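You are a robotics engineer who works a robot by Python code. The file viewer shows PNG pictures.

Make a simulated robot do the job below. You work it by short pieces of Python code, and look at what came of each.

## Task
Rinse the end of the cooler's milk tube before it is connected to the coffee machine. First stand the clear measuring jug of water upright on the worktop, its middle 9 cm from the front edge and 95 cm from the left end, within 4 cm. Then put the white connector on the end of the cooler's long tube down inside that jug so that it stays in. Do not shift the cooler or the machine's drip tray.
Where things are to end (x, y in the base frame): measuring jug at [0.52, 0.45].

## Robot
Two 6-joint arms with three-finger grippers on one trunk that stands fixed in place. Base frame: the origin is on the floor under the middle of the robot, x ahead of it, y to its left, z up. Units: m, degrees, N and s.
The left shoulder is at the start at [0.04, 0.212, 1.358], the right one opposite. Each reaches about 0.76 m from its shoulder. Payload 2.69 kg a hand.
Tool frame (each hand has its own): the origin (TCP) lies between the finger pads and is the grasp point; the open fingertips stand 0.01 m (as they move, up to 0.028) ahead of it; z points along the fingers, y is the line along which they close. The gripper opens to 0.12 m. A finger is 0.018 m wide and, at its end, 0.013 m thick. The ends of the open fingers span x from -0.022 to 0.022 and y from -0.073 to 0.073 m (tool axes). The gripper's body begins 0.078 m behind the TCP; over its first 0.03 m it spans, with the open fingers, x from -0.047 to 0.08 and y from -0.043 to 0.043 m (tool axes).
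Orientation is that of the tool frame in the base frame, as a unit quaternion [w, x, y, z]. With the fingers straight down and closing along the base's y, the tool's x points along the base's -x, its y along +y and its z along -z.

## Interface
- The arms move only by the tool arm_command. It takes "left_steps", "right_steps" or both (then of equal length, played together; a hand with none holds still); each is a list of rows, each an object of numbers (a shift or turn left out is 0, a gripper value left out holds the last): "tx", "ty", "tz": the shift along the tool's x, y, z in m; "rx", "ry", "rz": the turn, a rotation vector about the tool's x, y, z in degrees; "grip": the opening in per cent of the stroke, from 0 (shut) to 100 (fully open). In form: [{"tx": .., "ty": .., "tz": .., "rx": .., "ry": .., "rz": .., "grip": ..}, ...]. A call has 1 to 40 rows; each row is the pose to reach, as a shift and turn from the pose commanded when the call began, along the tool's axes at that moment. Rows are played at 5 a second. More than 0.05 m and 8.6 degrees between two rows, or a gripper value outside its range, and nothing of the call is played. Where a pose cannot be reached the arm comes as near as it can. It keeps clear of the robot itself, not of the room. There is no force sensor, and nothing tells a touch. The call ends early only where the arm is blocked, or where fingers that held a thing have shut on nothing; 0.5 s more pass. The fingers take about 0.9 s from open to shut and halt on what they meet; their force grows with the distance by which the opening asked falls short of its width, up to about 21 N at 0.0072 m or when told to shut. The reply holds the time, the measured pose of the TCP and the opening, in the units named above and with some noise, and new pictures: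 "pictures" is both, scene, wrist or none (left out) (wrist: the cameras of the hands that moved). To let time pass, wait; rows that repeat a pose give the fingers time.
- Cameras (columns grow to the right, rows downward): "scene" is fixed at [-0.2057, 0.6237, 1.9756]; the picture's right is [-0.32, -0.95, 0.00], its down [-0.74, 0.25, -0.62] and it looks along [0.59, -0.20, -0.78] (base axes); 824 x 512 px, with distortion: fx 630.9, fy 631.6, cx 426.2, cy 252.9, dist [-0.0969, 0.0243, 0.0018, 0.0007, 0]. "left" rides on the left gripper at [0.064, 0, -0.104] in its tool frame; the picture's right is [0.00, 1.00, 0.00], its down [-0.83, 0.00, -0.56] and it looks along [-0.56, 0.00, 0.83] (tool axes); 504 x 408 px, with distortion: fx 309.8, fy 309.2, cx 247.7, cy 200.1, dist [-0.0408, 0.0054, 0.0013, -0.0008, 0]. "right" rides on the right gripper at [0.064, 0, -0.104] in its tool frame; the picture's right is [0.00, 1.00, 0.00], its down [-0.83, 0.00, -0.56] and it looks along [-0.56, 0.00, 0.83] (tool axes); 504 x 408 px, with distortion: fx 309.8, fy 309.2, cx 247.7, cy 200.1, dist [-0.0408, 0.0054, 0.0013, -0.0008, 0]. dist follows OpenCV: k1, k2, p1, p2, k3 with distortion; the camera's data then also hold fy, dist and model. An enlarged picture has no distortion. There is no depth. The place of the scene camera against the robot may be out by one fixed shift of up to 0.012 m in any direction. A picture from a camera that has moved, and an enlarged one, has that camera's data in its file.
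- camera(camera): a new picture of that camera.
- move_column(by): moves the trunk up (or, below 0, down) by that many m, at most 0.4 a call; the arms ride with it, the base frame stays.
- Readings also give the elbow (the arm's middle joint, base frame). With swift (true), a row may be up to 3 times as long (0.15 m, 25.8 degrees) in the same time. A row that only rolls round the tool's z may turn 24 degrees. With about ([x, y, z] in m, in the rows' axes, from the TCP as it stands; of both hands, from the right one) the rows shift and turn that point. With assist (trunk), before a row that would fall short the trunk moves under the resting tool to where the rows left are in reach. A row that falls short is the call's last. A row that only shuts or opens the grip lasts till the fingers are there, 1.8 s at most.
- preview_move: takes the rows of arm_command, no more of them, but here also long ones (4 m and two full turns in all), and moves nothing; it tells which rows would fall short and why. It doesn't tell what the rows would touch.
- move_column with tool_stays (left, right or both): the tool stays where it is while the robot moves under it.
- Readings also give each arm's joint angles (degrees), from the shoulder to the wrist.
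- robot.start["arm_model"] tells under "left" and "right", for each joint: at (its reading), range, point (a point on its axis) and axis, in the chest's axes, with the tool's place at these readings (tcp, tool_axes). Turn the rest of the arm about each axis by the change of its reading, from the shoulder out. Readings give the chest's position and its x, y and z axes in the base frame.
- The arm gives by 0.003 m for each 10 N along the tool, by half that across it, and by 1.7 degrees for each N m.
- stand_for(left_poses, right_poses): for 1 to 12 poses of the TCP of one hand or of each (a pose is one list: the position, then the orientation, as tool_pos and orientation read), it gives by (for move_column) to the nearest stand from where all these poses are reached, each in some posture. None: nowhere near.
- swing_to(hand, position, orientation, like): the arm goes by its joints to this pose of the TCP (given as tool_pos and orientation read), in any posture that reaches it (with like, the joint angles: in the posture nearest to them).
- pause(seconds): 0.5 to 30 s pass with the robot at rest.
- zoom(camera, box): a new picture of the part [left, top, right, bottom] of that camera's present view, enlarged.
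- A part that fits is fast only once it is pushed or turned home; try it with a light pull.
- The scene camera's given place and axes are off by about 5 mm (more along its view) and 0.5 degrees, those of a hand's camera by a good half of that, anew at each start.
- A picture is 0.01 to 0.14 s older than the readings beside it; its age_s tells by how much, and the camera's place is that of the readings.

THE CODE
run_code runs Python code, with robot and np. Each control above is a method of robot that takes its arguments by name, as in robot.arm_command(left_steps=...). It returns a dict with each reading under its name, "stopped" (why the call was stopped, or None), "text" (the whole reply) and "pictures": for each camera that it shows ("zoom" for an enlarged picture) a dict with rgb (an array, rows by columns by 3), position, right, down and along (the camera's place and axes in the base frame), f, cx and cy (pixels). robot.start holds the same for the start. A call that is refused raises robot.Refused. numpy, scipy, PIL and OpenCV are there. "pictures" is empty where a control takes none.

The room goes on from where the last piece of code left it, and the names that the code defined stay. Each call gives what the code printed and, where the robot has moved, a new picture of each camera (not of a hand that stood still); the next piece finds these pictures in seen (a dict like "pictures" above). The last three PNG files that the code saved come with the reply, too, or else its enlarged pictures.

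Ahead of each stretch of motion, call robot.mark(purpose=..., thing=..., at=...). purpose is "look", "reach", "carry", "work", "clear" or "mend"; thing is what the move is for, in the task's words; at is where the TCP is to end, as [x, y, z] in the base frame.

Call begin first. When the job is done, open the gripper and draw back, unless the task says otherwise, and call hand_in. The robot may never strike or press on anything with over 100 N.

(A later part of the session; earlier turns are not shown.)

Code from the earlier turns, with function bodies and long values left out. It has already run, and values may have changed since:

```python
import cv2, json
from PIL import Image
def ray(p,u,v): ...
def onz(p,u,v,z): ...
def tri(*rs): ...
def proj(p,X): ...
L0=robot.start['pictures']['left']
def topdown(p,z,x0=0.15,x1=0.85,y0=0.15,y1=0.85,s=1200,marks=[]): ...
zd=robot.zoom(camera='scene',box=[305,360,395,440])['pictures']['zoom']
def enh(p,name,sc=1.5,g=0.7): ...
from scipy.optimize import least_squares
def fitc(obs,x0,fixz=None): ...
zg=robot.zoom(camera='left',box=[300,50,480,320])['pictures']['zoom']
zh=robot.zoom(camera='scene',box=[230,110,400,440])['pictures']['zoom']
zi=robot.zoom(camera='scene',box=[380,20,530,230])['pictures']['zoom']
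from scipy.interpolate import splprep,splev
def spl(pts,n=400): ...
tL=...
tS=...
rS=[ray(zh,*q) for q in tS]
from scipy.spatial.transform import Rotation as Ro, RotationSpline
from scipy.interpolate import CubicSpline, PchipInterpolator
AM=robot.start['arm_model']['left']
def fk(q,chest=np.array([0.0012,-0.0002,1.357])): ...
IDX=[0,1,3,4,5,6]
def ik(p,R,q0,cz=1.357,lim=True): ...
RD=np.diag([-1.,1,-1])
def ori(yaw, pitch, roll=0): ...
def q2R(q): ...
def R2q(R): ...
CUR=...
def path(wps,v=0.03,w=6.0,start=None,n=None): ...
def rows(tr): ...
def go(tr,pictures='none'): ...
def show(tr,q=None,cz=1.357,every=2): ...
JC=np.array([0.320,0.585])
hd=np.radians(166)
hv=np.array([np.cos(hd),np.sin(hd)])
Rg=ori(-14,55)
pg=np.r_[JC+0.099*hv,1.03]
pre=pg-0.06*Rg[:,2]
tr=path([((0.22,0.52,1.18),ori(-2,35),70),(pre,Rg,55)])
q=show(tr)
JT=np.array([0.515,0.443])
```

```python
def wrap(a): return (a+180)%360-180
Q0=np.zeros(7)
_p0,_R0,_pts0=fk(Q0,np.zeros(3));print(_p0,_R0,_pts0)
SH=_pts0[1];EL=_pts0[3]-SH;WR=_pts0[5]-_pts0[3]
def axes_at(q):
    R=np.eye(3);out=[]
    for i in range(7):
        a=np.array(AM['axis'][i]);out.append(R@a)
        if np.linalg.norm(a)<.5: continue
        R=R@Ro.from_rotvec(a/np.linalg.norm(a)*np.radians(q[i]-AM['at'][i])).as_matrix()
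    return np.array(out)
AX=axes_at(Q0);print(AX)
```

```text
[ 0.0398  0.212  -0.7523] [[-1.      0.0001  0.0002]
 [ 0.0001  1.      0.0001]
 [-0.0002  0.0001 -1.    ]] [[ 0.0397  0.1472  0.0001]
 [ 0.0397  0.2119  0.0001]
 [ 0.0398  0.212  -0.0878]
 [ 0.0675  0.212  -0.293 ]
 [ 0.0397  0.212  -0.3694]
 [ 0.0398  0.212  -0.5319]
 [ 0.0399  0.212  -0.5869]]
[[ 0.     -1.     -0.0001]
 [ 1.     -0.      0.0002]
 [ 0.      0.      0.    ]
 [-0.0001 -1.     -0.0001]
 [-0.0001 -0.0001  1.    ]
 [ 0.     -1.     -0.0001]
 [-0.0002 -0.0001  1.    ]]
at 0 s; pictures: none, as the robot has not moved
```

```python
def Rx(a): return Ro.from_euler('x',a,degrees=True).as_matrix()
def Ry(a): return Ro.from_euler('y',a,degrees=True).as_matrix()
def Rz(a): return Ro.from_euler('z',a,degrees=True).as_matrix()
EL=np.array([0.0278,0,-0.2931]);WR=np.array([-0.0277,0,-0.2389])
LO=np.array([r[0] for r in AM['range']]);HI=np.array([r[1] for r in AM['range']])
def aik(p,R,cz=1.357):
    w=np.array(p)-0.2204*R[:,2]-np.array([0.0409,0.2117,cz]);D=np.linalg.norm(w)
    l1=np.linalg.norm(EL);l2=np.linalg.norm(WR);c=(D*D-l1*l1-l2*l2)/(2*l1*l2)
    if abs(c)>1: return {}
    off=np.degrees(np.arctan2(EL[0],-EL[2])-np.arctan2(WR[0],-WR[2]))
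    q4=off+np.degrees(np.arccos(c));v=EL+Ry(-q4)@WR
    s=w[1]/-v[2]
    if abs(s)>1: return {}
    out={}
    for nm,q2 in (('dn',np.degrees(np.arcsin(s))),('up',180-np.degrees(np.arcsin(s)))):
        u=Rx(q2)@v;q1=wrap(np.degrees(np.arctan2(w[0],-w[2])-np.arctan2(u[0],-u[2])))
        M=(Ry(-q1)@Rx(q2)@Ry(-q4)).T@R@RD.T
        a,b,cc=Ro.from_matrix(M).as_euler('ZYZ',degrees=True)
        for k,(q5,q6,q7) in (('-',(a,-b,cc)),('+',(wrap(a+180),b,wrap(cc+180)))):
            q=np.array([q1,q2,0,q4,q5,q6,q7]);m=np.minimum(q-LO,HI-q)[IDX].min()
            out[nm+k]=(q,m)
    return out
def fmt(s): return ' | '.join('%s %s m%d'%(k,q[IDX].round(0).astype(int).tolist(),m) for k,(q,m) in s.items() if m>0 and k[-1]=='-')
def hpose(c,yaw,pitch,z=1.03,rad=0.099):
    h=np.radians(180+yaw);return np.r_[np.array(c)+rad*np.array([np.cos(h),np.sin(h)]),z],ori(yaw,pitch)
for pitch in (0,15,30,45,55,70,85):
    for cz in (1.357,1.25,1.15,1.05,0.95):
        print(pitch,cz,'G:',fmt(aik(*hpose(JC,-14,pitch),cz)),'  T:',fmt(aik(*hpose(JT,12,pitch),cz)))
```

```text
0 1.357 G:    T: dn- [33, 36, 80, 32, -115, 6] m0 | up- [-65, 144, 80, 154, -34, 1] m1
0 1.25 G:    T: up- [-46, 142, 85, 145, -49, 8] m4
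0 1.15 G:    T: up- [-34, 144, 80, 147, -64, 6] m2
0 1.05 G: up- [16, 110, 64, 101, -113, -40] m2   T: 
0 0.95 G:    T: 
15 1.357 G:    T: dn- [19, 43, 97, 41, -100, 16] m15 | up- [-58, 137, 97, 103, -15, 45] m8
15 1.25 G:    T: up- [-35, 132, 103, 113, -34, 34] m14
15 1.15 G:    T: up- [-21, 135, 99, 126, -49, 23] m11
15 1.05 G:    T: up- [-14, 143, 87, 140, -63, 11] m3
15 0.95 G: up- [6, 124, 39, 123, -112, -56] m2   T: 
30 1.357 G:    T: dn- [3, 52, 109, 40, -78, 27] m34 | up- [-56, 128, 109, 18, -23, 122] m9
30 1.25 G:    T: dn- [14, 63, 117, 54, -90, 34] m24 | up- [-27, 117, 117, 67, -36, 66] m27
30 1.15 G:    T: dn- [38, 60, 115, 59, -112, 31] m2 | up- [-8, 120, 115, 92, -47, 47] m26
30 1.05 G:    T: up- [-1, 133, 105, 117, -51, 29] m13
30 0.95 G: up- [26, 116, 48, 118, -109, -49] m6   T: up- [-1, 146, 87, 140, -62, 12] m1
45 1.357 G:    T: dn- [-12, 56, 115, 27, -56, 41] m28 | up- [-63, 124, 115, -13, -43, 145] m3
45 1.25 G:    T: 
45 1.15 G:    T: 
45 1.05 G:    T: dn- [50, 64, 120, 62, -111, 34] m3 | up- [12, 116, 120, 85, -55, 50] m23
45 0.95 G: up- [55, 104, 56, 105, -112, -41] m2   T: up- [11, 137, 105, 117, -49, 30] m10
55 1.357 G:    T: dn- [-19, 54, 116, 11, -44, 51] m28
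55 1.25 G:    T: 
55 1.15 G:    T: 
55 1.05 G:    T: 
55 0.95 G:    T: up- [19, 127, 115, 96, -48, 45] m19
70 1.357 G: dn- [-48, 68, 45, -159, -70, -132] m4   T: dn- [-24, 46, 111, -21, -29, 70] m32
70 1.25 G:    T: 
70 1.15 G:    T: 
70 1.05 G:    T: 
70 0.95 G:    T: dn- [45, 85, 128, 62, -81, 46] m16 | up- [38, 95, 128, 64, -71, 51] m16
85 1.357 G:    T: dn- [-22, 37, 100, -80, -20, 118] m43
85 1.25 G:    T: dn- [-31, 62, 123, -46, -42, 104] m21
85 1.15 G:    T: 
85 1.05 G:    T: 
85 0.95 G:    T:
at 0 s; pictures: none, as the robot has not moved
```

```python
def fmt(s,lim=0): return ' | '.join('%s %s m%d'%(k,q[IDX].round(0).astype(int).tolist(),m) for k,(q,m) in s.items() if m>lim)
for pitch in (60,65,70,75,80,90):
    print('pitch',pitch)
    p,R=hpose(JC,-14,pitch)
    print(' pre',fmt(aik(p-0.055*R[:,2],R),-10))
    for a in (0,.15,.3,.5,.7,.85,1):
        print(' ',a,fmt(aik(*hpose(JC+(JT-JC)*a,-14+26*a,pitch,z=1.03+0.03*(0<a<1))),-10))
print('tube')
for yaw in (25,40):
  for pitch in (15,25,35):
    R=ori(yaw,pitch);print(yaw,pitch,fmt(aik(np.array([0.46,0.56,0.948])-0.022*R[:,2],R),-5))
for yaw in (10,30,50):
  for pitch in (60,80,95):
    for z in (1.2,1.1):
      R=ori(yaw,pitch);print('ins',yaw,pitch,z,fmt(aik(np.array([0.515,0.443,z]),R),-5))
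```

```text
pitch 60
 pre 
  0 
  0.15 
  0.3 
  0.5 
  0.7 
  0.85 
  1 dn- [-21, 52, 115, 1, -39, 56] m28
pitch 65
 pre 
  0 dn- [-61, 74, 52, -148, -66, -136] m5 | dn+ [-61, 74, 52, 32, 66, 44] m5
  0.15 
  0.3 
  0.5 
  0.7 
  0.85 
  1 dn- [-23, 49, 113, -9, -34, 62] m30 | dn+ [-23, 49, 113, 171, 34, -118] m-7
pitch 70
 pre dn- [-57, 68, 39, -153, -80, -133] m9 | dn+ [-57, 68, 39, 27, 80, 47] m9
  0 dn- [-48, 68, 45, -159, -70, -132] m4 | dn+ [-48, 68, 45, 21, 70, 48] m17
  0.15 
  0.3 
  0.5 
  0.7 
  0.85 dn- [-44, 74, 115, -47, -35, 120] m21 | dn+ [-44, 74, 115, 133, 35, -60] m21 | up- [-71, 106, 115, -51, -64, 152] m-4 | up+ [-71, 106, 115, 129, 64, -28] m-4
  1 dn- [-24, 46, 111, -21, -29, 70] m32 | dn+ [-24, 46, 111, 159, 29, -110] m5
pitch 75
 pre dn- [-36, 61, 22, -169, -90, -127] m-4 | dn+ [-36, 61, 22, 11, 90, 53] m19
  0 dn- [-37, 63, 35, -168, -77, -128] m-3 | dn+ [-37, 63, 35, 12, 77, 52] m29
  0.15 
  0.3 
  0.5 
  0.7 
  0.85 dn- [-41, 66, 112, -57, -32, 121] m25 | dn+ [-41, 66, 112, 123, 32, -59] m25
  1 dn- [-24, 43, 108, -36, -24, 81] m35 | dn+ [-24, 43, 108, 144, 24, -99] m20
pitch 80
 pre 
  0 
  0.15 dn- [-63, 74, 63, -131, -69, -149] m3 | dn+ [-63, 74, 63, 49, 69, 31] m3
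  0.3 dn- [-76, 84, 79, -108, -69, -167] m-9 | dn+ [-76, 84, 79, 72, 69, 13] m-9
  0.5 
  0.7 dn- [-52, 73, 104, -86, -42, 155] m13 | dn+ [-52, 73, 104, 94, 42, -25] m13
  0.85 dn- [-38, 59, 109, -70, -30, 128] m28 | dn+ [-38, 59, 109, 110, 30, -52] m28
  1 dn- [-23, 40, 105, -56, -21, 97] m39 | dn+ [-23, 40, 105, 124, 21, -83] m39
pitch 90
 pre 
  0 
  0.15 dn- [-42, 61, 51, -149, -75, -141] m15 | dn+ [-42, 61, 51, 31, 75, 39] m23
  0.3 dn- [-50, 64, 69, -134, -64, -155] m15 | dn+ [-50, 64, 69, 46, 64, 25] m15
  0.5 dn- [-50, 64, 85, -121, -52, -173] m-1 | dn+ [-50, 64, 85, 59, 52, 7] m16
  0.7 dn- [-41, 57, 96, -110, -39, 167] m4 | dn+ [-41, 57, 96, 70, 39, -13] m24
  0.85 dn- [-32, 49, 101, -100, -30, 148] m23 | dn+ [-32, 49, 101, 80, 30, -32] m33
  1 dn- [-21, 34, 96, -103, -22, 138] m33 | dn+ [-21, 34, 96, 77, 22, -42] m44
tube
25 15 dn- [39, 42, 43, 32, -76, -4] m39 | dn+ [39, 42, 43, -148, 76, 176] m-4
25 25 dn- [23, 45, 62, 38, -68, 6] m47 | dn+ [23, 45, 62, -142, 68, -174] m-1
25 35 dn- [11, 48, 73, 38, -55, 15] m59 | dn+ [11, 48, 73, -142, 55, -165] m6
40 15 dn- [39, 40, 45, 26, -77, 14] m38 | dn+ [39, 40, 45, -154, 77, -166] m5
40 25 dn- [25, 42, 64, 28, -72, 24] m43 | dn+ [25, 42, 64, -152, 72, -156] m11
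40 35 dn- [14, 43, 75, 22, -63, 34] m52 | dn+ [14, 43, 75, -158, 63, -146] m6
ins 10 60 1.2 dn- [16, 58, 111, 36, -63, 30] m33 | dn+ [16, 58, 111, -144, 63, -150] m20 | up- [-35, 122, 111, 1, -30, 127] m24
ins 10 60 1.1 dn- [7, 48, 103, 27, -49, 26] m41 | dn+ [7, 48, 103, -153, 49, -154] m10 | up- [-61, 132, 103, -24, -43, 161] m4 | up+ [-61, 132, 103, 156, 43, -19] m4
ins 10 80 1.2 dn- [0, 58, 112, 6, -36, 53] m31 | up- [-49, 122, 112, -31, -58, 152] m16 | up+ [-49, 122, 112, 149, 58, -28] m15
ins 10 80 1.1 dn- [-2, 43, 99, -5, -21, 49] m45
ins 10 95 1.2 dn- [-2, 49, 106, -34, -22, 81] m38 | dn+ [-2, 49, 106, 146, 22, -99] m17 | up- [-66, 131, 106, -37, -84, 166] m0 | up+ [-66, 131, 106, 143, 84, -14] m0
ins 10 95 1.1 dn- [-2, 36, 87, -99, -12, 135] m36 | dn+ [-2, 36, 87, 81, 12, -45] m56
ins 30 60 1.2 dn- [26, 38, 114, 8, -86, 34] m28 | up- [-43, 142, 114, 20, -49, 144] m4 | up+ [-43, 142, 114, -160, 49, -36] m3
ins 30 60 1.1 dn- [14, 32, 106, -1, -68, 38] m38 | up- [-65, 148, 106, 8, -55, 164] m0
ins 30 80 1.2 dn- [12, 35, 116, -13, -62, 45] m28 | dn+ [12, 35, 116, 167, 62, -135] m-2 | up- [-57, 145, 116, 3, -78, 162] m1
ins 30 80 1.1 dn- [5, 27, 102, -29, -43, 55] m42 | dn+ [5, 27, 102, 151, 43, -125] m12
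ins 30 95 1.2 dn- [6, 30, 109, -38, -43, 61] m34 | dn+ [6, 30, 109, 142, 43, -119] m22 | up- [-70, 150, 109, 0, -97, 170] m-4
ins 30 95 1.1 dn- [3, 23, 91, -70, -30, 90] m45 | dn+ [3, 23, 91, 110, 30, -90] m45
ins 50 60 1.2 dn- [34, 20, 107, -22, -95, 34] m19 | dn+ [34, 20, 107, 158, 95, -146] m6
ins 50 60 1.1 dn- [23, 17, 99, -26, -79, 44] m35 | dn+ [23, 17, 99, 154, 79, -136] m9
ins 50 80 1.2 dn- [22, 15, 108, -41, -72, 42] m36 | dn+ [22, 15, 108, 139, 72, -138] m24
ins 50 80 1.1 dn- [15, 12, 94, -52, -58, 60] m35 | dn+ [15, 12, 94, 128, 58, -120] m35
ins 50 95 1.2 dn- [17, 13, 101, -61, -55, 59] m36 | dn+ [17, 13, 101, 119, 55, -121] m36
ins 50 95 1.1 dn- [13, 10, 83, -81, -48, 86] m33 | dn+ [13, 10, 83, 99, 48, -94] m33
at 0 s; pictures: none, as the robot has not moved
```

```python
for cz in (1.357,1.32):
 for pitch in (50,60,70):
    print('cz',cz,'pitch',pitch)
    R=ori(76,pitch);p=np.r_[JC,1.0]
    for b in (0.18,0.12,0): print('  back',b,fmt(aik(p-b*R[:,2],R,cz)))
    for yaw in (76,88,100): print('  T',yaw,fmt(aik(np.r_[JT,1.0],ori(yaw,pitch),cz)))
def swingsim(q0,q1,cz=1.357,n=10):
    for a in np.linspace(0,1,n+1):
        p,R,pts=fk(np.array(q0)*(1-a)+np.array(q1)*a,np.array([0.0012,0,cz]))
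        print(round(a,2),'tcp',p.round(3),'z',R[:,2].round(2),'y',R[:,1].round(2),'wr',pts[5].round(2),'el',pts[3].round(2))
R=ori(76,60);p=np.r_[JC,1.0]-0.14*R[:,2]
q1=aik(p,R)['dn-'][0];print(p,q1);swingsim(CUR['q'],q1)
```

```text
cz 1.357 pitch 50
  back 0.18 up+ [-53, 144, 140, -131, 78, 0] m3
  back 0.12 dn- [-7, 47, 129, -3, -114, 84] m1 | up- [-58, 133, 129, 41, -76, 171] m0 | up+ [-58, 133, 129, -139, 76, -9] m7
  back 0 dn- [-9, 50, 101, -1, -85, 87] m30
  T 76 dn- [36, 9, 60, -40, -81, 73] m31 | dn+ [36, 9, 60, 140, 81, -107] m24
  T 88 dn- [47, 7, 40, -45, -83, 87] m30 | dn+ [47, 7, 40, 135, 83, -93] m29
  T 100 
cz 1.357 pitch 60
  back 0.18 dn- [-7, 15, 137, -46, -108, 56] m6 | dn+ [-7, 15, 137, 134, 108, -124] m6
  back 0.12 dn- [-10, 30, 127, -31, -105, 73] m10 | dn+ [-10, 30, 127, 149, 105, -107] m10
  back 0 dn- [-9, 42, 100, -18, -83, 88] m32 | dn+ [-9, 42, 100, 162, 83, -92] m2
  T 76 dn- [35, 6, 56, -54, -76, 80] m28 | dn+ [35, 6, 56, 126, 76, -100] m28
  T 88 dn- [50, 4, 27, -59, -79, 98] m25 | dn+ [50, 4, 27, 121, 79, -82] m25
  T 100 
cz 1.357 pitch 70
  back 0.18 dn- [-14, 3, 127, -64, -88, 64] m16 | dn+ [-14, 3, 127, 116, 88, -116] m16
  back 0.12 dn- [-13, 18, 119, -51, -91, 74] m24 | dn+ [-13, 18, 119, 129, 91, -106] m24
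  back 0 dn- [-9, 35, 95, -36, -78, 90] m36 | dn+ [-9, 35, 95, 144, 78, -90] m19
  T 76 dn- [35, 4, 47, -68, -72, 92] m26 | dn+ [35, 4, 47, 112, 72, -88] m26
  T 88 
  T 100 
cz 1.32 pitch 50
  back 0.18 up- [-42, 140, 143, 54, -80, 171] m0 | up+ [-42, 140, 143, -126, 80, -9] m0
  back 0.12 up- [-47, 127, 133, 44, -81, 161] m10 | up+ [-47, 127, 133, -136, 81, -19] m10
  back 0 dn- [-9, 57, 107, 6, -90, 90] m24 | up- [-64, 123, 107, 35, -62, 158] m1 | up+ [-64, 123, 107, -145, 62, -22] m1
  T 76 dn- [37, 10, 68, -39, -87, 67] m28 | dn+ [37, 10, 68, 141, 87, -113] m23
  T 88 dn- [46, 8, 51, -44, -89, 80] m25 | dn+ [46, 8, 51, 136, 89, -100] m25
  T 100 
cz 1.32 pitch 60
  back 0.18 
  back 0.12 dn- [-6, 35, 132, -27, -113, 70] m2 | dn+ [-6, 35, 132, 153, 113, -110] m2 | up+ [-65, 145, 132, -135, 85, 5] m0
  back 0 dn- [-10, 48, 106, -13, -89, 88] m25
  T 76 dn- [35, 6, 65, -52, -81, 73] m29 | dn+ [35, 6, 65, 128, 81, -107] m29
  T 88 dn- [46, 5, 44, -57, -85, 87] m27 | dn+ [46, 5, 44, 123, 85, -93] m27
  T 100 
cz 1.32 pitch 70
  back 0.18 dn- [-10, 3, 134, -63, -92, 55] m9 | dn+ [-10, 3, 134, 117, 92, -125] m9
  back 0.12 dn- [-11, 21, 126, -49, -97, 68] m17 | dn+ [-11, 21, 126, 131, 97, -112] m17
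  back 0 dn- [-10, 40, 103, -30, -85, 88] m30 | dn+ [-10, 40, 103, 150, 85, -92] m14
  T 76 dn- [33, 4, 59, -65, -76, 82] m26 | dn+ [33, 4, 59, 115, 76, -98] m26
  T 88 dn- [48, 3, 31, -69, -82, 98] m25 | dn+ [48, 3, 31, 111, 82, -82] m25
  T 100 
[0.2907 0.4674 1.07  ] [  -8.7632   26.1156    0.      130.1994  -35.1583 -106.8759   67.9385]
0.0 tcp [0.373 0.394 1.32 ] z [ 0. -0. -1.] y [ 0.  1. -0.] wr [0.37 0.39 1.54] el [0.14 0.38 1.58]
0.1 tcp [0.337 0.454 1.272] z [-0.09  0.09 -0.99] y [-0.04  0.99  0.1 ] wr [0.36 0.43 1.49] el [0.12 0.42 1.55]
0.2 tcp [0.309 0.501 1.223] z [-0.14  0.19 -0.97] y [-0.06  0.98  0.2 ] wr [0.34 0.46 1.44] el [0.11 0.46 1.5 ]
0.3 tcp [0.292 0.534 1.174] z [-0.14  0.29 -0.95] y [-0.08  0.95  0.31] wr [0.32 0.47 1.38] el [0.09 0.49 1.45]
0.4 tcp [0.286 0.552 1.129] z [-0.1   0.39 -0.92] y [-0.12  0.91  0.4 ] wr [0.31 0.47 1.33] el [0.08 0.5  1.39]
0.5 tcp [0.29  0.556 1.09 ] z [-0.01  0.48 -0.88] y [-0.19  0.86  0.47] wr [0.29 0.45 1.28] el [0.06 0.5  1.33]
0.6 tcp [0.3   0.549 1.062] z [ 0.09  0.56 -0.83] y [-0.32  0.8   0.51] wr [0.28 0.43 1.24] el [0.05 0.49 1.27]
0.7 tcp [0.31  0.533 1.048] z [ 0.19  0.63 -0.75] y [-0.5   0.72  0.48] wr [0.27 0.39 1.21] el [0.04 0.47 1.22]
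0.8 tcp [0.316 0.512 1.046] z [ 0.25  0.7  -0.67] y [-0.69  0.61  0.38] wr [0.26 0.36 1.19] el [0.03 0.44 1.17]
0.9 tcp [0.31  0.49  1.055] z [ 0.26  0.77 -0.58] y [-0.86  0.46  0.22] wr [0.25 0.32 1.18] el [0.03 0.39 1.13]
1.0 tcp [0.291 0.468 1.07 ] z [ 0.21  0.84 -0.5 ] y [-0.97  0.24  0.  ] wr [0.24 0.28 1.18] el [0.03 0.34 1.09]
at 0 s; pictures: none, as the robot has not moved
```

```python
def handpts(op):
    h=op/2;tip=0.028-0.018*(op/0.12)**2
    P=[]
    for s,w in((1,.022),(-1,.009)):
        for x in(-w,0,w):
            for z in np.linspace(tip,tip-0.045,4):
                P+= [(x,s*h,z),(x,s*(h+0.014),z)]
            P+=[(x,s*(h+0.022),tip-0.045)]
            for a in (.33,.66): P+=[(x,s*((h+0.022)*(1-a)+0.043*a),(tip-0.045)*(1-a)-0.085*a)]
    for x in np.linspace(-.047,.047,5):
        for y in np.linspace(-.043,.043,5):
            for z in np.linspace(-.078,-.14,5):
                if abs(x)>.04 or abs(y)>.04 or z>-.08: P.append((x,y,z))
    for x in(.05,.08):
        for y in(-.015,.015):
            for z in(-.095,-.13): P.append((x,y,z))
    for z in(-.16,-.19,-.22,-.255):
        for a in range(0,360,30): P.append((.047*np.cos(np.radians(a)),.047*np.sin(np.radians(a)),z))
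    return np.array(P)
def dbox(P,o,hd,sx,sy,z1):
    c,s=np.cos(np.radians(hd)),np.sin(np.radians(hd));Q=P[:,:2]-o
    u=Q@[c,s];v=Q@[-s,c]
    d=np.stack([np.maximum(-u,u-sx),np.maximum(-v,v-sy),P[:,2]-z1],1)
    return (np.linalg.norm(np.maximum(d,0),axis=1)+np.minimum(d.max(1),0)).min()
def dseg(Q,a,b):
    a=np.array(a);b=np.array(b);t=np.clip((Q-a)@(b-a)/((b-a)@(b-a)),0,1);return np.linalg.norm(Q-a-t[:,None]*(b-a),axis=1)
def djug(P,c,hd):
    Q=P[:,:2]-c;rz=np.stack([np.linalg.norm(Q,axis=1),P[:,2]],1)
    d=dseg(rz,(0.049,.94),(.057,1.075)).min()-0.001
    h=np.radians(hd);u=Q@[np.cos(h),np.sin(h)];v=np.maximum(abs(Q@[-np.sin(h),np.cos(h)])-.007,0);uz=np.stack([u,P[:,2]],1)
    dh=np.hypot(np.minimum(dseg(uz,(.057,1.068),(.088,1.066)),dseg(uz,(.088,1.066),(.096,.97))),v).min()-.005
    return d,dh
def clear(p,R,op,jc=JC,hd=166):
    P=handpts(op)@R.T+p
    j,h=djug(P,jc,hd)
    return dict(cool=dbox(P,np.array([.277,.653]),-16,.245,.3,1.345),jug=j,hnd=h,top=dbox(P,np.array([0,.8]),-45,2,.7,.942),tray=dbox(P,np.array([.59,.58]),-78,.38,.3,.985),mach=dbox(P,np.array([.62,.56]),-78,.34,.4,1.32))
def cl(d): return ' '.join('%s %.3f'%kv for kv in d.items())
Rg=ori(76,62);pg=np.r_[JC,0.998];pre=pg-0.115*Rg[:,2]
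print(pre,fmt(aik(pre,Rg)),cl(clear(pre,Rg,.12)),cl(clear(pg,Rg,.12)))
rng=np.random.default_rng(0);res=[]
q0=np.array(CUR['q'])
for i in range(350):
    p=np.array([rng.uniform(.28,.42),rng.uniform(.36,.48),rng.uniform(1.1,1.25)]);yaw=rng.uniform(25,76);pit=rng.uniform(35,80)
    s=aik(p,ori(yaw,pit))
    if 'dn-' not in s or s['dn-'][1]<4: continue
    q1=s['dn-'][0];F=[fk(q0*(1-a)+q1*a) for a in np.linspace(0,1,9)]
    m=min(min(clear(f[0],f[1],.12).values()) for f in F[2:])
    Lp=sum(np.linalg.norm(F[k+1][0]-F[k][0]) for k in range(8))+np.linalg.norm(p-pre)
    res.append((m,Lp,p,yaw,pit,q1))
res.sort(key=lambda r:-r[0])
for r in res[:15]: print('%.3f %.3f'%r[:2],r[2],round(r[3]),round(r[4]),r[5].round(0))
```

```text
[0.2954 0.4865 1.052 ] dn- [-11, 28, 124, -34, -101, 74] m13 | dn+ [-11, 28, 124, 146, 101, -106] m13 cool 0.138 jug 0.044 hnd 0.070 top 0.097 tray 0.245 mach 0.261 cool 0.036 jug 0.001 hnd 0.011 top 0.032 tray 0.196 mach 0.226
0.060 0.455 [0.3883 0.4585 1.1598] 40 47 [  1.  70.   0. 133.  29. -93.  74.]
0.049 0.428 [0.3384 0.425  1.1169] 46 35 [  -0.   65.    0.  137.   36. -105.   80.]
0.048 0.506 [0.4037 0.4547 1.1835] 36 60 [ -4.  69.   0. 136.  14. -88.  74.]
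0.044 0.474 [0.3827 0.4724 1.1595] 44 58 [ -6.  66.   0. 135.  10. -93.  78.]
0.041 0.499 [0.3897 0.4177 1.1295] 39 37 [  13.   50.    0.  130.   27. -109.   58.]
0.040 0.663 [0.4099 0.4167 1.2343] 48 69 [  20.   23.    0.  139.  -27. -107.   30.]
0.040 0.633 [0.4035 0.4259 1.2059] 48 71 [ 10.  27.   0. 139. -26. -99.  39.]
0.037 0.534 [0.399  0.395  1.1401] 28 47 [  4.  53.   0. 137.  22. -97.  56.]
0.035 0.577 [0.3746 0.427  1.1581] 57 62 [   9.   23.    0.  137.  -30. -107.   42.]
0.035 0.696 [0.4002 0.416  1.2245] 52 78 [ 11.  15.   0. 139. -41. -91.  32.]
0.032 0.692 [0.3906 0.4158 1.2096] 54 79 [  7.  13.   0. 138. -46. -87.  34.]
0.032 0.712 [0.3632 0.3727 1.1888] 64 59 [  20.   -4.    0.  139.  -58. -107.   19.]
0.032 0.593 [0.3457 0.4266 1.1581] 63 66 [   5.   15.    0.  139.  -44. -104.   40.]
0.030 0.601 [0.3741 0.4455 1.1813] 49 79 [ -7.  33.   0. 139. -34. -87.  55.]
0.030 0.445 [0.3642 0.4547 1.1281] 41 52 [-14.  72.   0. 137.  15. -89.  85.]
at 0 s; pictures: none, as the robot has not moved
```

```python
qpre=aik(pre,Rg)['dn-'][0]
res=[]
for i in range(500):
    q1=np.array([rng.uniform(-5,20),rng.uniform(55,72),0,rng.uniform(125,139),rng.uniform(5,50),rng.uniform(-108,-85),rng.uniform(55,80)])
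    F=[fk(q0*(1-a)+q1*a) for a in np.linspace(0,1,9)]+[fk(q1*(1-a)+qpre*a) for a in (.25,.5,.75,1)]
    m=min(min(clear(f[0],f[1],.12).values()) for f in F[3:9])
    Lp=sum(np.linalg.norm(F[k+1][0]-F[k][0]) for k in range(12))
    res.append((m,Lp,F[8][0],q1))
res=[r for r in res if r[0]>0.065];res.sort(key=lambda r:r[1])
for r in res[:8]: print('%.3f %.3f'%r[:2],r[2],r[3].round(0))
q1=res[0][3];swingsim(q0,q1);swingsim(q1,qpre,n=4)
ps,Rs,_=fk(q1)
for p,R,g in path([(pre,Rg,100)],start=(ps,Rs,100)): print(p,fmt(aik(p,R))[:45],cl(clear(p,R,.12)))
```

```text
0.066 0.426 [0.3253 0.4425 1.1309] [   1.   71.    0.  137.   42. -107.   56.]
0.068 0.436 [0.3464 0.459  1.1489] [   0.   70.    0.  137.   31. -105.   66.]
0.069 0.440 [0.3501 0.4444 1.1478] [   6.   69.    0.  134.   41. -106.   63.]
0.083 0.461 [0.373  0.4361 1.1747] [  12.   70.    0.  131.   48. -102.   76.]
0.087 0.467 [0.3631 0.4278 1.1724] [  11.   69.    0.  136.   45. -106.   63.]
0.072 0.474 [0.3743 0.4251 1.1595] [  14.   63.    0.  131.   45. -107.   79.]
0.067 0.475 [0.3868 0.4216 1.1615] [  8.  70.   0. 132.  46. -94.  74.]
0.076 0.486 [0.3907 0.4523 1.2177] [  19.   71.    0.  129.   47. -103.   71.]
0.0 tcp [0.373 0.394 1.32 ] z [ 0. -0. -1.] y [ 0.  1. -0.] wr [0.37 0.39 1.54] el [0.14 0.38 1.58]
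0.1 tcp [0.339 0.423 1.29 ] z [-0.09  0.04 -1.  ] y [-0.03  1.    0.04] wr [0.36 0.41 1.51] el [0.12 0.41 1.56]
0.2 tcp [0.311 0.446 1.262] z [-0.15  0.08 -0.98] y [-0.05  0.99  0.09] wr [0.34 0.43 1.48] el [0.11 0.43 1.54]
0.3 tcp [0.289 0.464 1.234] z [-0.19  0.14 -0.97] y [-0.05  0.99  0.15] wr [0.33 0.43 1.45] el [0.1  0.46 1.51]
0.4 tcp [0.275 0.476 1.207] z [-0.2   0.2  -0.96] y [-0.04  0.98  0.21] wr [0.32 0.43 1.42] el [0.09 0.48 1.48]
0.5 tcp [0.269 0.484 1.183] z [-0.17  0.26 -0.95] y [-0.05  0.96  0.27] wr [0.31 0.43 1.39] el [0.08 0.49 1.44]
0.6 tcp [0.271 0.485 1.161] z [-0.11  0.31 -0.94] y [-0.07  0.94  0.32] wr [0.3  0.42 1.37] el [0.07 0.5  1.41]
0.7 tcp [0.28  0.481 1.144] z [-0.03  0.36 -0.93] y [-0.11  0.92  0.37] wr [0.29 0.4  1.35] el [0.07 0.5  1.37]
0.8 tcp [0.293 0.472 1.132] z [ 0.08  0.4  -0.91] y [-0.18  0.9   0.38] wr [0.28 0.38 1.33] el [0.07 0.5  1.33]
0.9 tcp [0.309 0.459 1.128] z [ 0.2   0.43 -0.88] y [-0.28  0.88  0.37] wr [0.26 0.36 1.32] el [0.07 0.5  1.3 ]
1.0 tcp [0.325 0.443 1.131] z [ 0.33  0.45 -0.83] y [-0.4   0.86  0.31] wr [0.25 0.34 1.31] el [0.07 0.49 1.26]
0.0 tcp [0.325 0.443 1.131] z [ 0.33  0.45 -0.83] y [-0.4   0.86  0.31] wr [0.25 0.34 1.31] el [0.07 0.49 1.26]
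0.25 tcp [0.344 0.458 1.109] z [ 0.39  0.53 -0.75] y [-0.61  0.76  0.22] wr [0.26 0.34 1.27] el [0.06 0.47 1.21]
0.5 tcp [0.344 0.474 1.088] z [ 0.39  0.64 -0.66] y [-0.78  0.61  0.13] wr [0.26 0.33 1.23] el [0.05 0.43 1.17]
0.75 tcp [0.327 0.485 1.068] z [ 0.32  0.75 -0.57] y [-0.9   0.43  0.05] wr [0.26 0.32 1.19] el [0.04 0.4  1.13]
1.0 tcp [0.296 0.487 1.052] z [ 0.21  0.86 -0.47] y [-0.97  0.24  0.  ] wr [0.25 0.3  1.16] el [0.02 0.35 1.1 ]
[0.3248 0.4431 1.1298] dn- [0, 71, 137, 41, -107, 56] m7 | dn+ [0, 7 cool 0.121 jug 0.066 hnd 0.105 top 0.159 tray 0.284 mach 0.284
[0.3235 0.445  1.1264] dn- [-1, 70, 137, 38, -107, 58] m6 | dn+ [-1, cool 0.121 jug 0.064 hnd 0.102 top 0.155 tray 0.281 mach 0.282
[0.3214 0.4482 1.1207] dn- [-3, 67, 138, 33, -108, 60] m5 | dn+ [-3, cool 0.121 jug 0.060 hnd 0.097 top 0.149 tray 0.277 mach 0.279
[0.3187 0.4522 1.1134] dn- [-5, 63, 138, 25, -110, 62] m4 | dn+ [-5, cool 0.121 jug 0.055 hnd 0.092 top 0.140 tray 0.271 mach 0.275
[0.3159 0.4563 1.1061] dn- [-6, 59, 138, 17, -111, 62] m3 | dn+ [-6, cool 0.122 jug 0.051 hnd 0.088 top 0.133 tray 0.266 mach 0.272
[0.3131 0.4604 1.0988] dn- [-8, 54, 138, 8, -112, 62] m3 | up- [-49, cool 0.124 jug 0.046 hnd 0.083 top 0.126 tray 0.261 mach 0.269
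[0.3103 0.4645 1.0915] dn- [-9, 49, 137, 0, -111, 62] m3 | up- [-55, cool 0.125 jug 0.043 hnd 0.078 top 0.120 tray 0.257 mach 0.266
[0.3076 0.4686 1.0841] dn- [-10, 44, 135, -8, -110, 62] m4 | up- [-6 cool 0.127 jug 0.039 hnd 0.073 top 0.115 tray 0.253 mach 0.264
[0.3048 0.4726 1.0768] dn- [-10, 40, 134, -15, -108, 64] m6 | up- [- cool 0.130 jug 0.036 hnd 0.070 top 0.111 tray 0.251 mach 0.262
[0.302  0.4767 1.0695] dn- [-11, 36, 131, -21, -106, 65] m8 | dn+ [- cool 0.132 jug 0.036 hnd 0.068 top 0.106 tray 0.248 mach 0.261
[0.2993 0.4808 1.0622] dn- [-11, 32, 129, -27, -104, 68] m11 | dn+ [ cool 0.135 jug 0.038 hnd 0.068 top 0.102 tray 0.247 mach 0.260
[0.2972 0.4839 1.0565] dn- [-11, 30, 126, -31, -102, 71] m12 | dn+ [ cool 0.137 jug 0.041 hnd 0.069 top 0.100 tray 0.246 mach 0.260
[0.2959 0.4858 1.0531] dn- [-11, 29, 125, -34, -101, 73] m13 | dn+ [ cool 0.138 jug 0.044 hnd 0.070 top 0.098 tray 0.245 mach 0.260
[0.2954 0.4865 1.052 ] dn- [-11, 28, 124, -34, -101, 74] m13 | dn+ [ cool 0.138 jug 0.044 hnd 0.070 top 0.097 tray 0.245 mach 0.261
at 0 s; pictures: none, as the robot has not moved
```

```python
q1=np.array([4,69,0,134,37,-104,66.]);ps,Rs,_=fk(q1)
m=min(min(clear(*fk(q0*(1-a)+q1*a)[:2],.12).values()) for a in np.linspace(0,1,15));print(ps,m)
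assert m>0.06
robot.mark(purpose='reach',thing='measuring jug',at=[float(x) for x in pg])
r=robot.swing_to(hand='left',position=[float(x) for x in ps],orientation=[float(x) for x in R2q(Rs)],like=[float(x) for x in q1])
print(r['text'])
CUR.update(p=ps,R=Rs,q=r['left_joint angles'])
tr=path([((0.335,0.474,1.093),ori(60,51),100),(pre,Rg,100)])
for p,R,g in tr: print(p,fmt(aik(p,R))[:45],cl(clear(p,R,.12)))
print(robot.preview_move(left_steps=rows(tr))['text'])
```

```text
[0.3554 0.4522 1.1484] 0.06501381770182925
clock: 2.4
left_tool_pos: [0.3553, 0.4519, 1.1481]
left_orientation: [0.285, -0.279, 0.901, 0.171]
left_opening: 0.12
left_joint angles: [4.9, 67.5, 0.0, 133.8, 36.2, -105.2, 64.7]
left_elbow: [0.0773, 0.4841, 1.2493]
right_tool_pos: [0.5536, -0.2117, 1.1374]
right_orientation: [-0.001, 0.0, 1.0, 0.0]
right_opening: 0.12
right_joint angles: [69.5, 0.0, 0.0, 45.5, 0.0, -115.0, 0.0]
right_elbow: [0.3247, -0.2114, 1.284]
trunk travel left (down, up): [-0.484, 0.013]
chest position: [0.0012, -0.0002, 1.357]
chest axes: [[1.0, -0.0001, -0.0002], [0.0001, 1.0, -0.0001], [0.0002, 0.0001, 1.0]]
[0.3553 0.4532 1.1462] dn- [3, 69, 134, 36, -103, 67] m9 | dn+ [3, 6 cool 0.109 jug 0.064 hnd 0.110 top 0.181 tray 0.259 mach 0.237
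[0.3545 0.4561 1.1395] dn- [1, 68, 134, 33, -102, 71] m9 | dn+ [1, 6 cool 0.109 jug 0.056 hnd 0.104 top 0.176 tray 0.254 mach 0.234
[0.3518 0.4606 1.1288] dn- [-2, 66, 134, 26, -103, 74] m9 | dn+ [-2, cool 0.110 jug 0.045 hnd 0.095 top 0.168 tray 0.247 mach 0.231
[0.3474 0.4651 1.1174] dn- [-4, 61, 134, 19, -104, 76] m9 | dn+ [-4, cool 0.111 jug 0.037 hnd 0.088 top 0.156 tray 0.241 mach 0.230
[0.342  0.4694 1.1061] dn- [-5, 56, 134, 10, -105, 76] m10 | up- [-4 cool 0.114 jug 0.031 hnd 0.079 top 0.143 tray 0.237 mach 0.230
[0.3359 0.4734 1.0947] dn- [-7, 50, 133, 1, -105, 76] m9 | up- [-54, cool 0.117 jug 0.026 hnd 0.070 top 0.130 tray 0.235 mach 0.232
[0.3284 0.4772 1.0833] dn- [-8, 44, 131, -8, -105, 74] m10 | up- [-6 cool 0.121 jug 0.023 hnd 0.064 top 0.119 tray 0.234 mach 0.236
[0.318  0.4808 1.0719] dn- [-9, 38, 129, -18, -104, 73] m11 | dn+ [- cool 0.126 jug 0.024 hnd 0.062 top 0.109 tray 0.235 mach 0.243
[0.3062 0.484  1.0611] dn- [-10, 32, 127, -27, -103, 73] m12 | dn+ [ cool 0.132 jug 0.033 hnd 0.065 top 0.102 tray 0.240 mach 0.252
[0.2982 0.4859 1.0543] dn- [-10, 29, 125, -33, -101, 73] m13 | dn+ [ cool 0.137 jug 0.041 hnd 0.069 top 0.098 tray 0.244 mach 0.258
[0.2954 0.4865 1.052 ] dn- [-11, 28, 124, -34, -101, 74] m13 | dn+ [ cool 0.138 jug 0.044 hnd 0.070 top 0.097 tray 0.245 mach 0.261
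every row is in reach
at 2 s; pictures: scene, left
```

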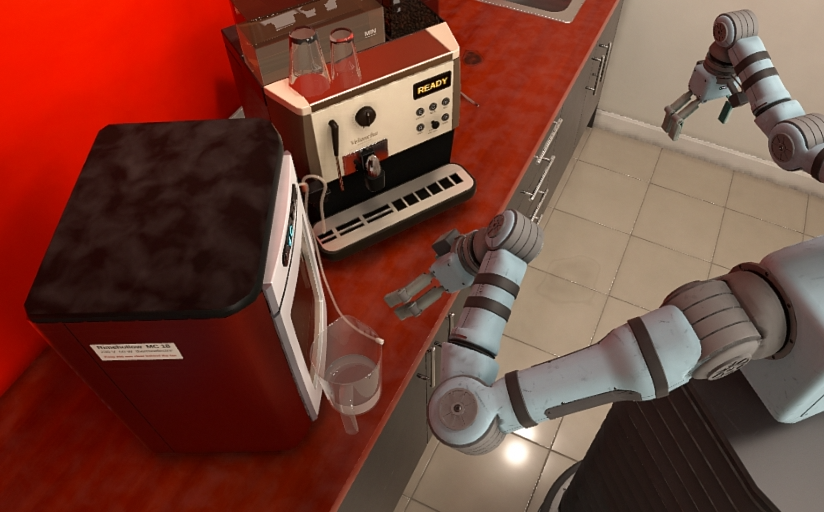

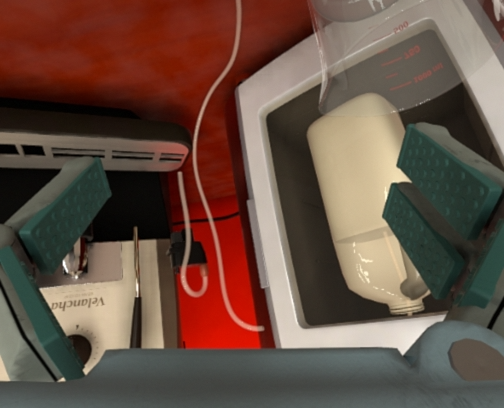

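```python
L1=seen['left'];S1=seen['scene']
tr=path([((0.326,0.470,1.097),ori(60,51),100),(pre,Rg,100)],w=7)
print(len(tr),min(min(clear(p,R,.12).values()) for p,R,g in tr))
r=go(tr)
L2=robot.camera(camera='left')['pictures']['left']
def drawjug(p,c,sc=2,rot=True,name='a.png',g=0.75):
    im=cv2.resize((255*(p['rgb']/255.)**g).astype(np.uint8),None,fx=sc,fy=sc,interpolation=cv2.INTER_CUBIC)
    a=np.linspace(0,2*np.pi,60)
    for z,rr in((.943,.050),(.979,.050),(1.075,.058)):
        for u,v in proj(p,np.stack([c[0]+rr*np.cos(a),c[1]+rr*np.sin(a),0*a+z],1)):
            if abs(u)<3000 and abs(v)<3000: cv2.circle(im,(int((u+.5)*sc),int((v+.5)*sc)),1,(0,255,0),-1)
    Image.fromarray(im).save(name)
drawjug(L2,JC,2.5)
```

```text
10 0.030151853507239538
stopped None pos [0.2955, 0.4871, 1.0521] err [0.0001 0.0006 0.0001] rot err [ 0.0264 -0.1065  0.3012] open 0.12 q [-10.3, 28.1, 0.0, 123.9, -34.6, -101.0, 73.6] chest [0.0011, -0.0002, 1.357]
at 5 s; pictures: scene, left, a.png
```

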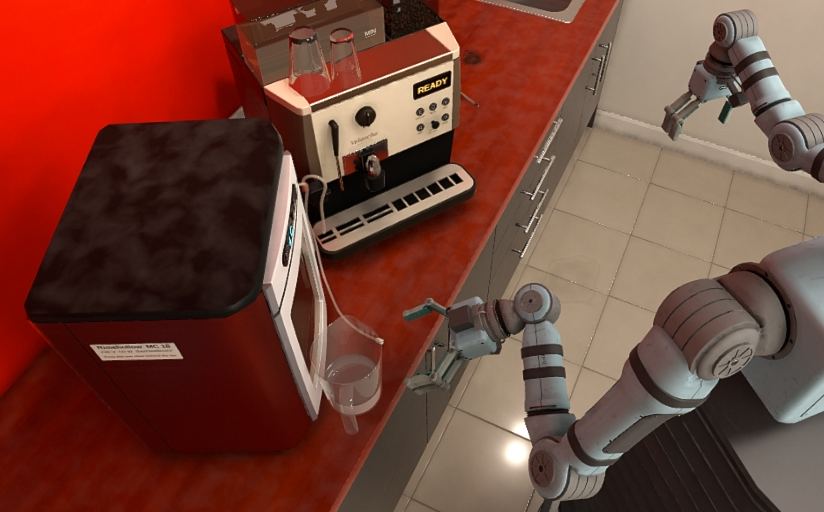

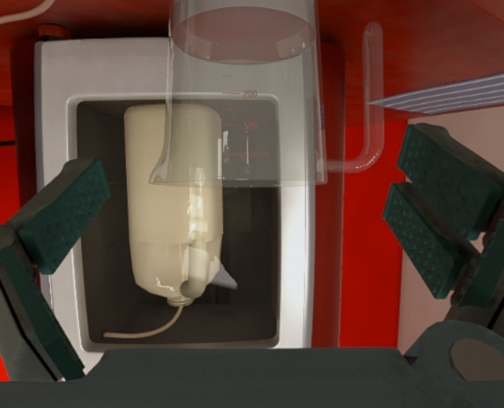

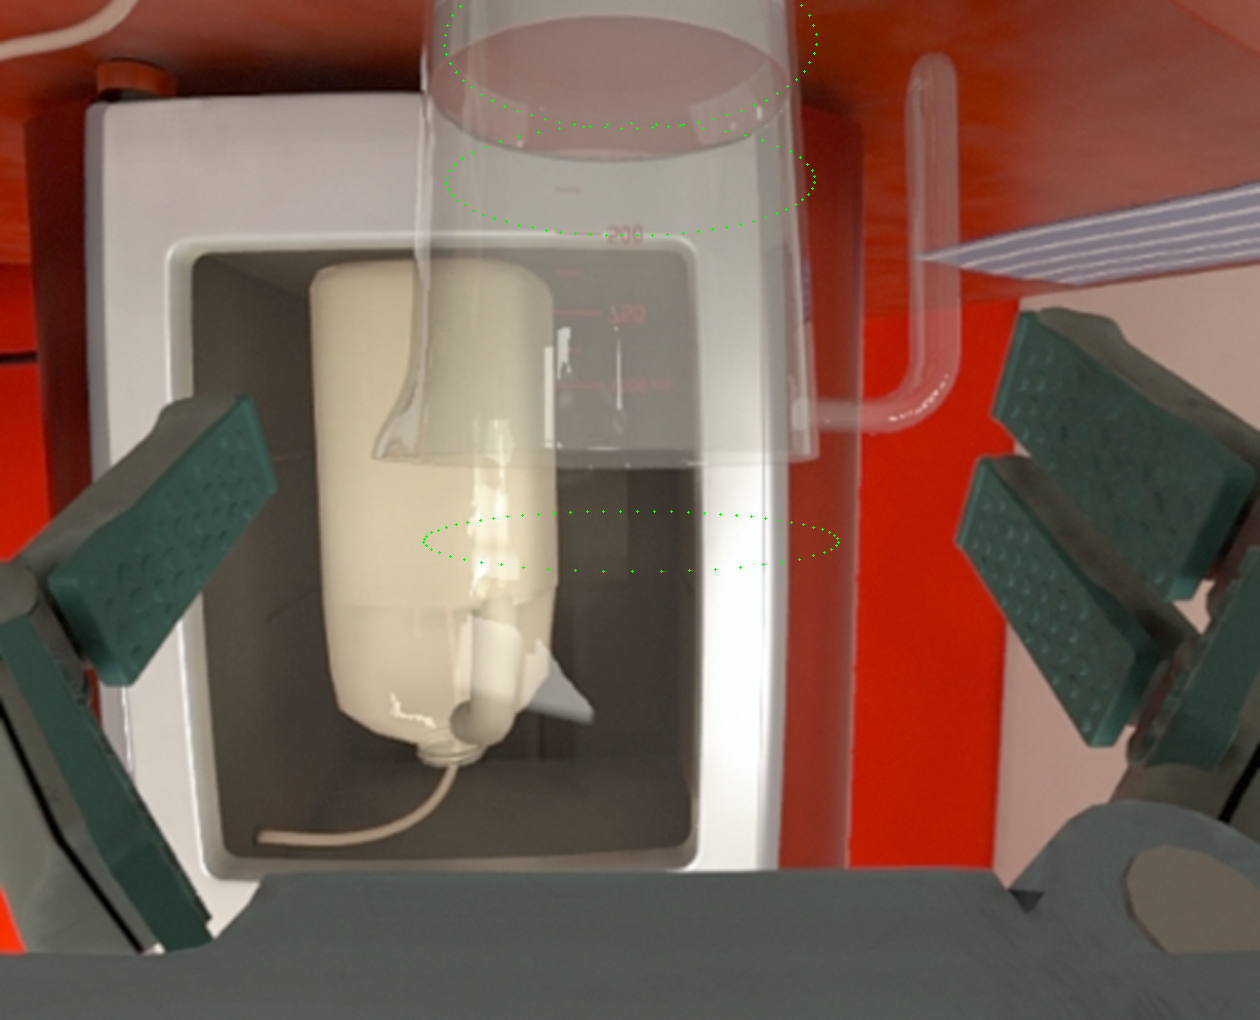

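```python
S2=seen['scene'];T2=(np.array(r['left_tool_pos']),q2R(r['left_orientation']))
zs=robot.zoom(camera='scene',box=[385,285,500,400])['pictures']['zoom']
tips=np.array([[.009,-.06,.01],[-.009,-.06,.01],[.022,.06,.01],[.004,.06,.01],[-.004,.06,.01],[-.022,.06,.01]])
def ov(p,pts,name,sc=2,g=.7):
    im=cv2.resize((255*(p['rgb']/255.)**g).astype(np.uint8),None,fx=sc,fy=sc,interpolation=cv2.INTER_CUBIC)
    if pts is not None:
      for u,v in proj(p,pts):
        if abs(u)<3000 and abs(v)<3000: cv2.circle(im,(int((u+.5)*sc),int((v+.5)*sc)),2,(0,255,0),-1)
    Image.fromarray(im).save(name)
W=tips@T2[1].T+T2[0]
print((proj(L2,W)+.5)*2.5);print((proj(zs,W)+.5)*1.5)
ov(zs,W,'a.png',1.5);ov(L1,None,'b.png',2.5);ov(L0,None,'c.png',2.5)
print(L2['position'],L1['position'])
```

```text
[[ 268.5587  401.5485]
 [ 294.5378  494.1469]
 [1030.7468  323.0127]
 [1000.495   426.7387]
 [ 988.3023  468.0144]
 [ 963.3215  551.6526]]
[[351.8409 284.6041]
 [317.3957 254.5523]
 [409.2835 724.7618]
 [373.3681 698.3965]
 [357.1103 686.4617]
 [319.8444 659.105 ]]
[0.269  0.3693 1.0434] [0.2704 0.3766 1.1891]
at 5 s; pictures: a.png, b.png, c.png
```

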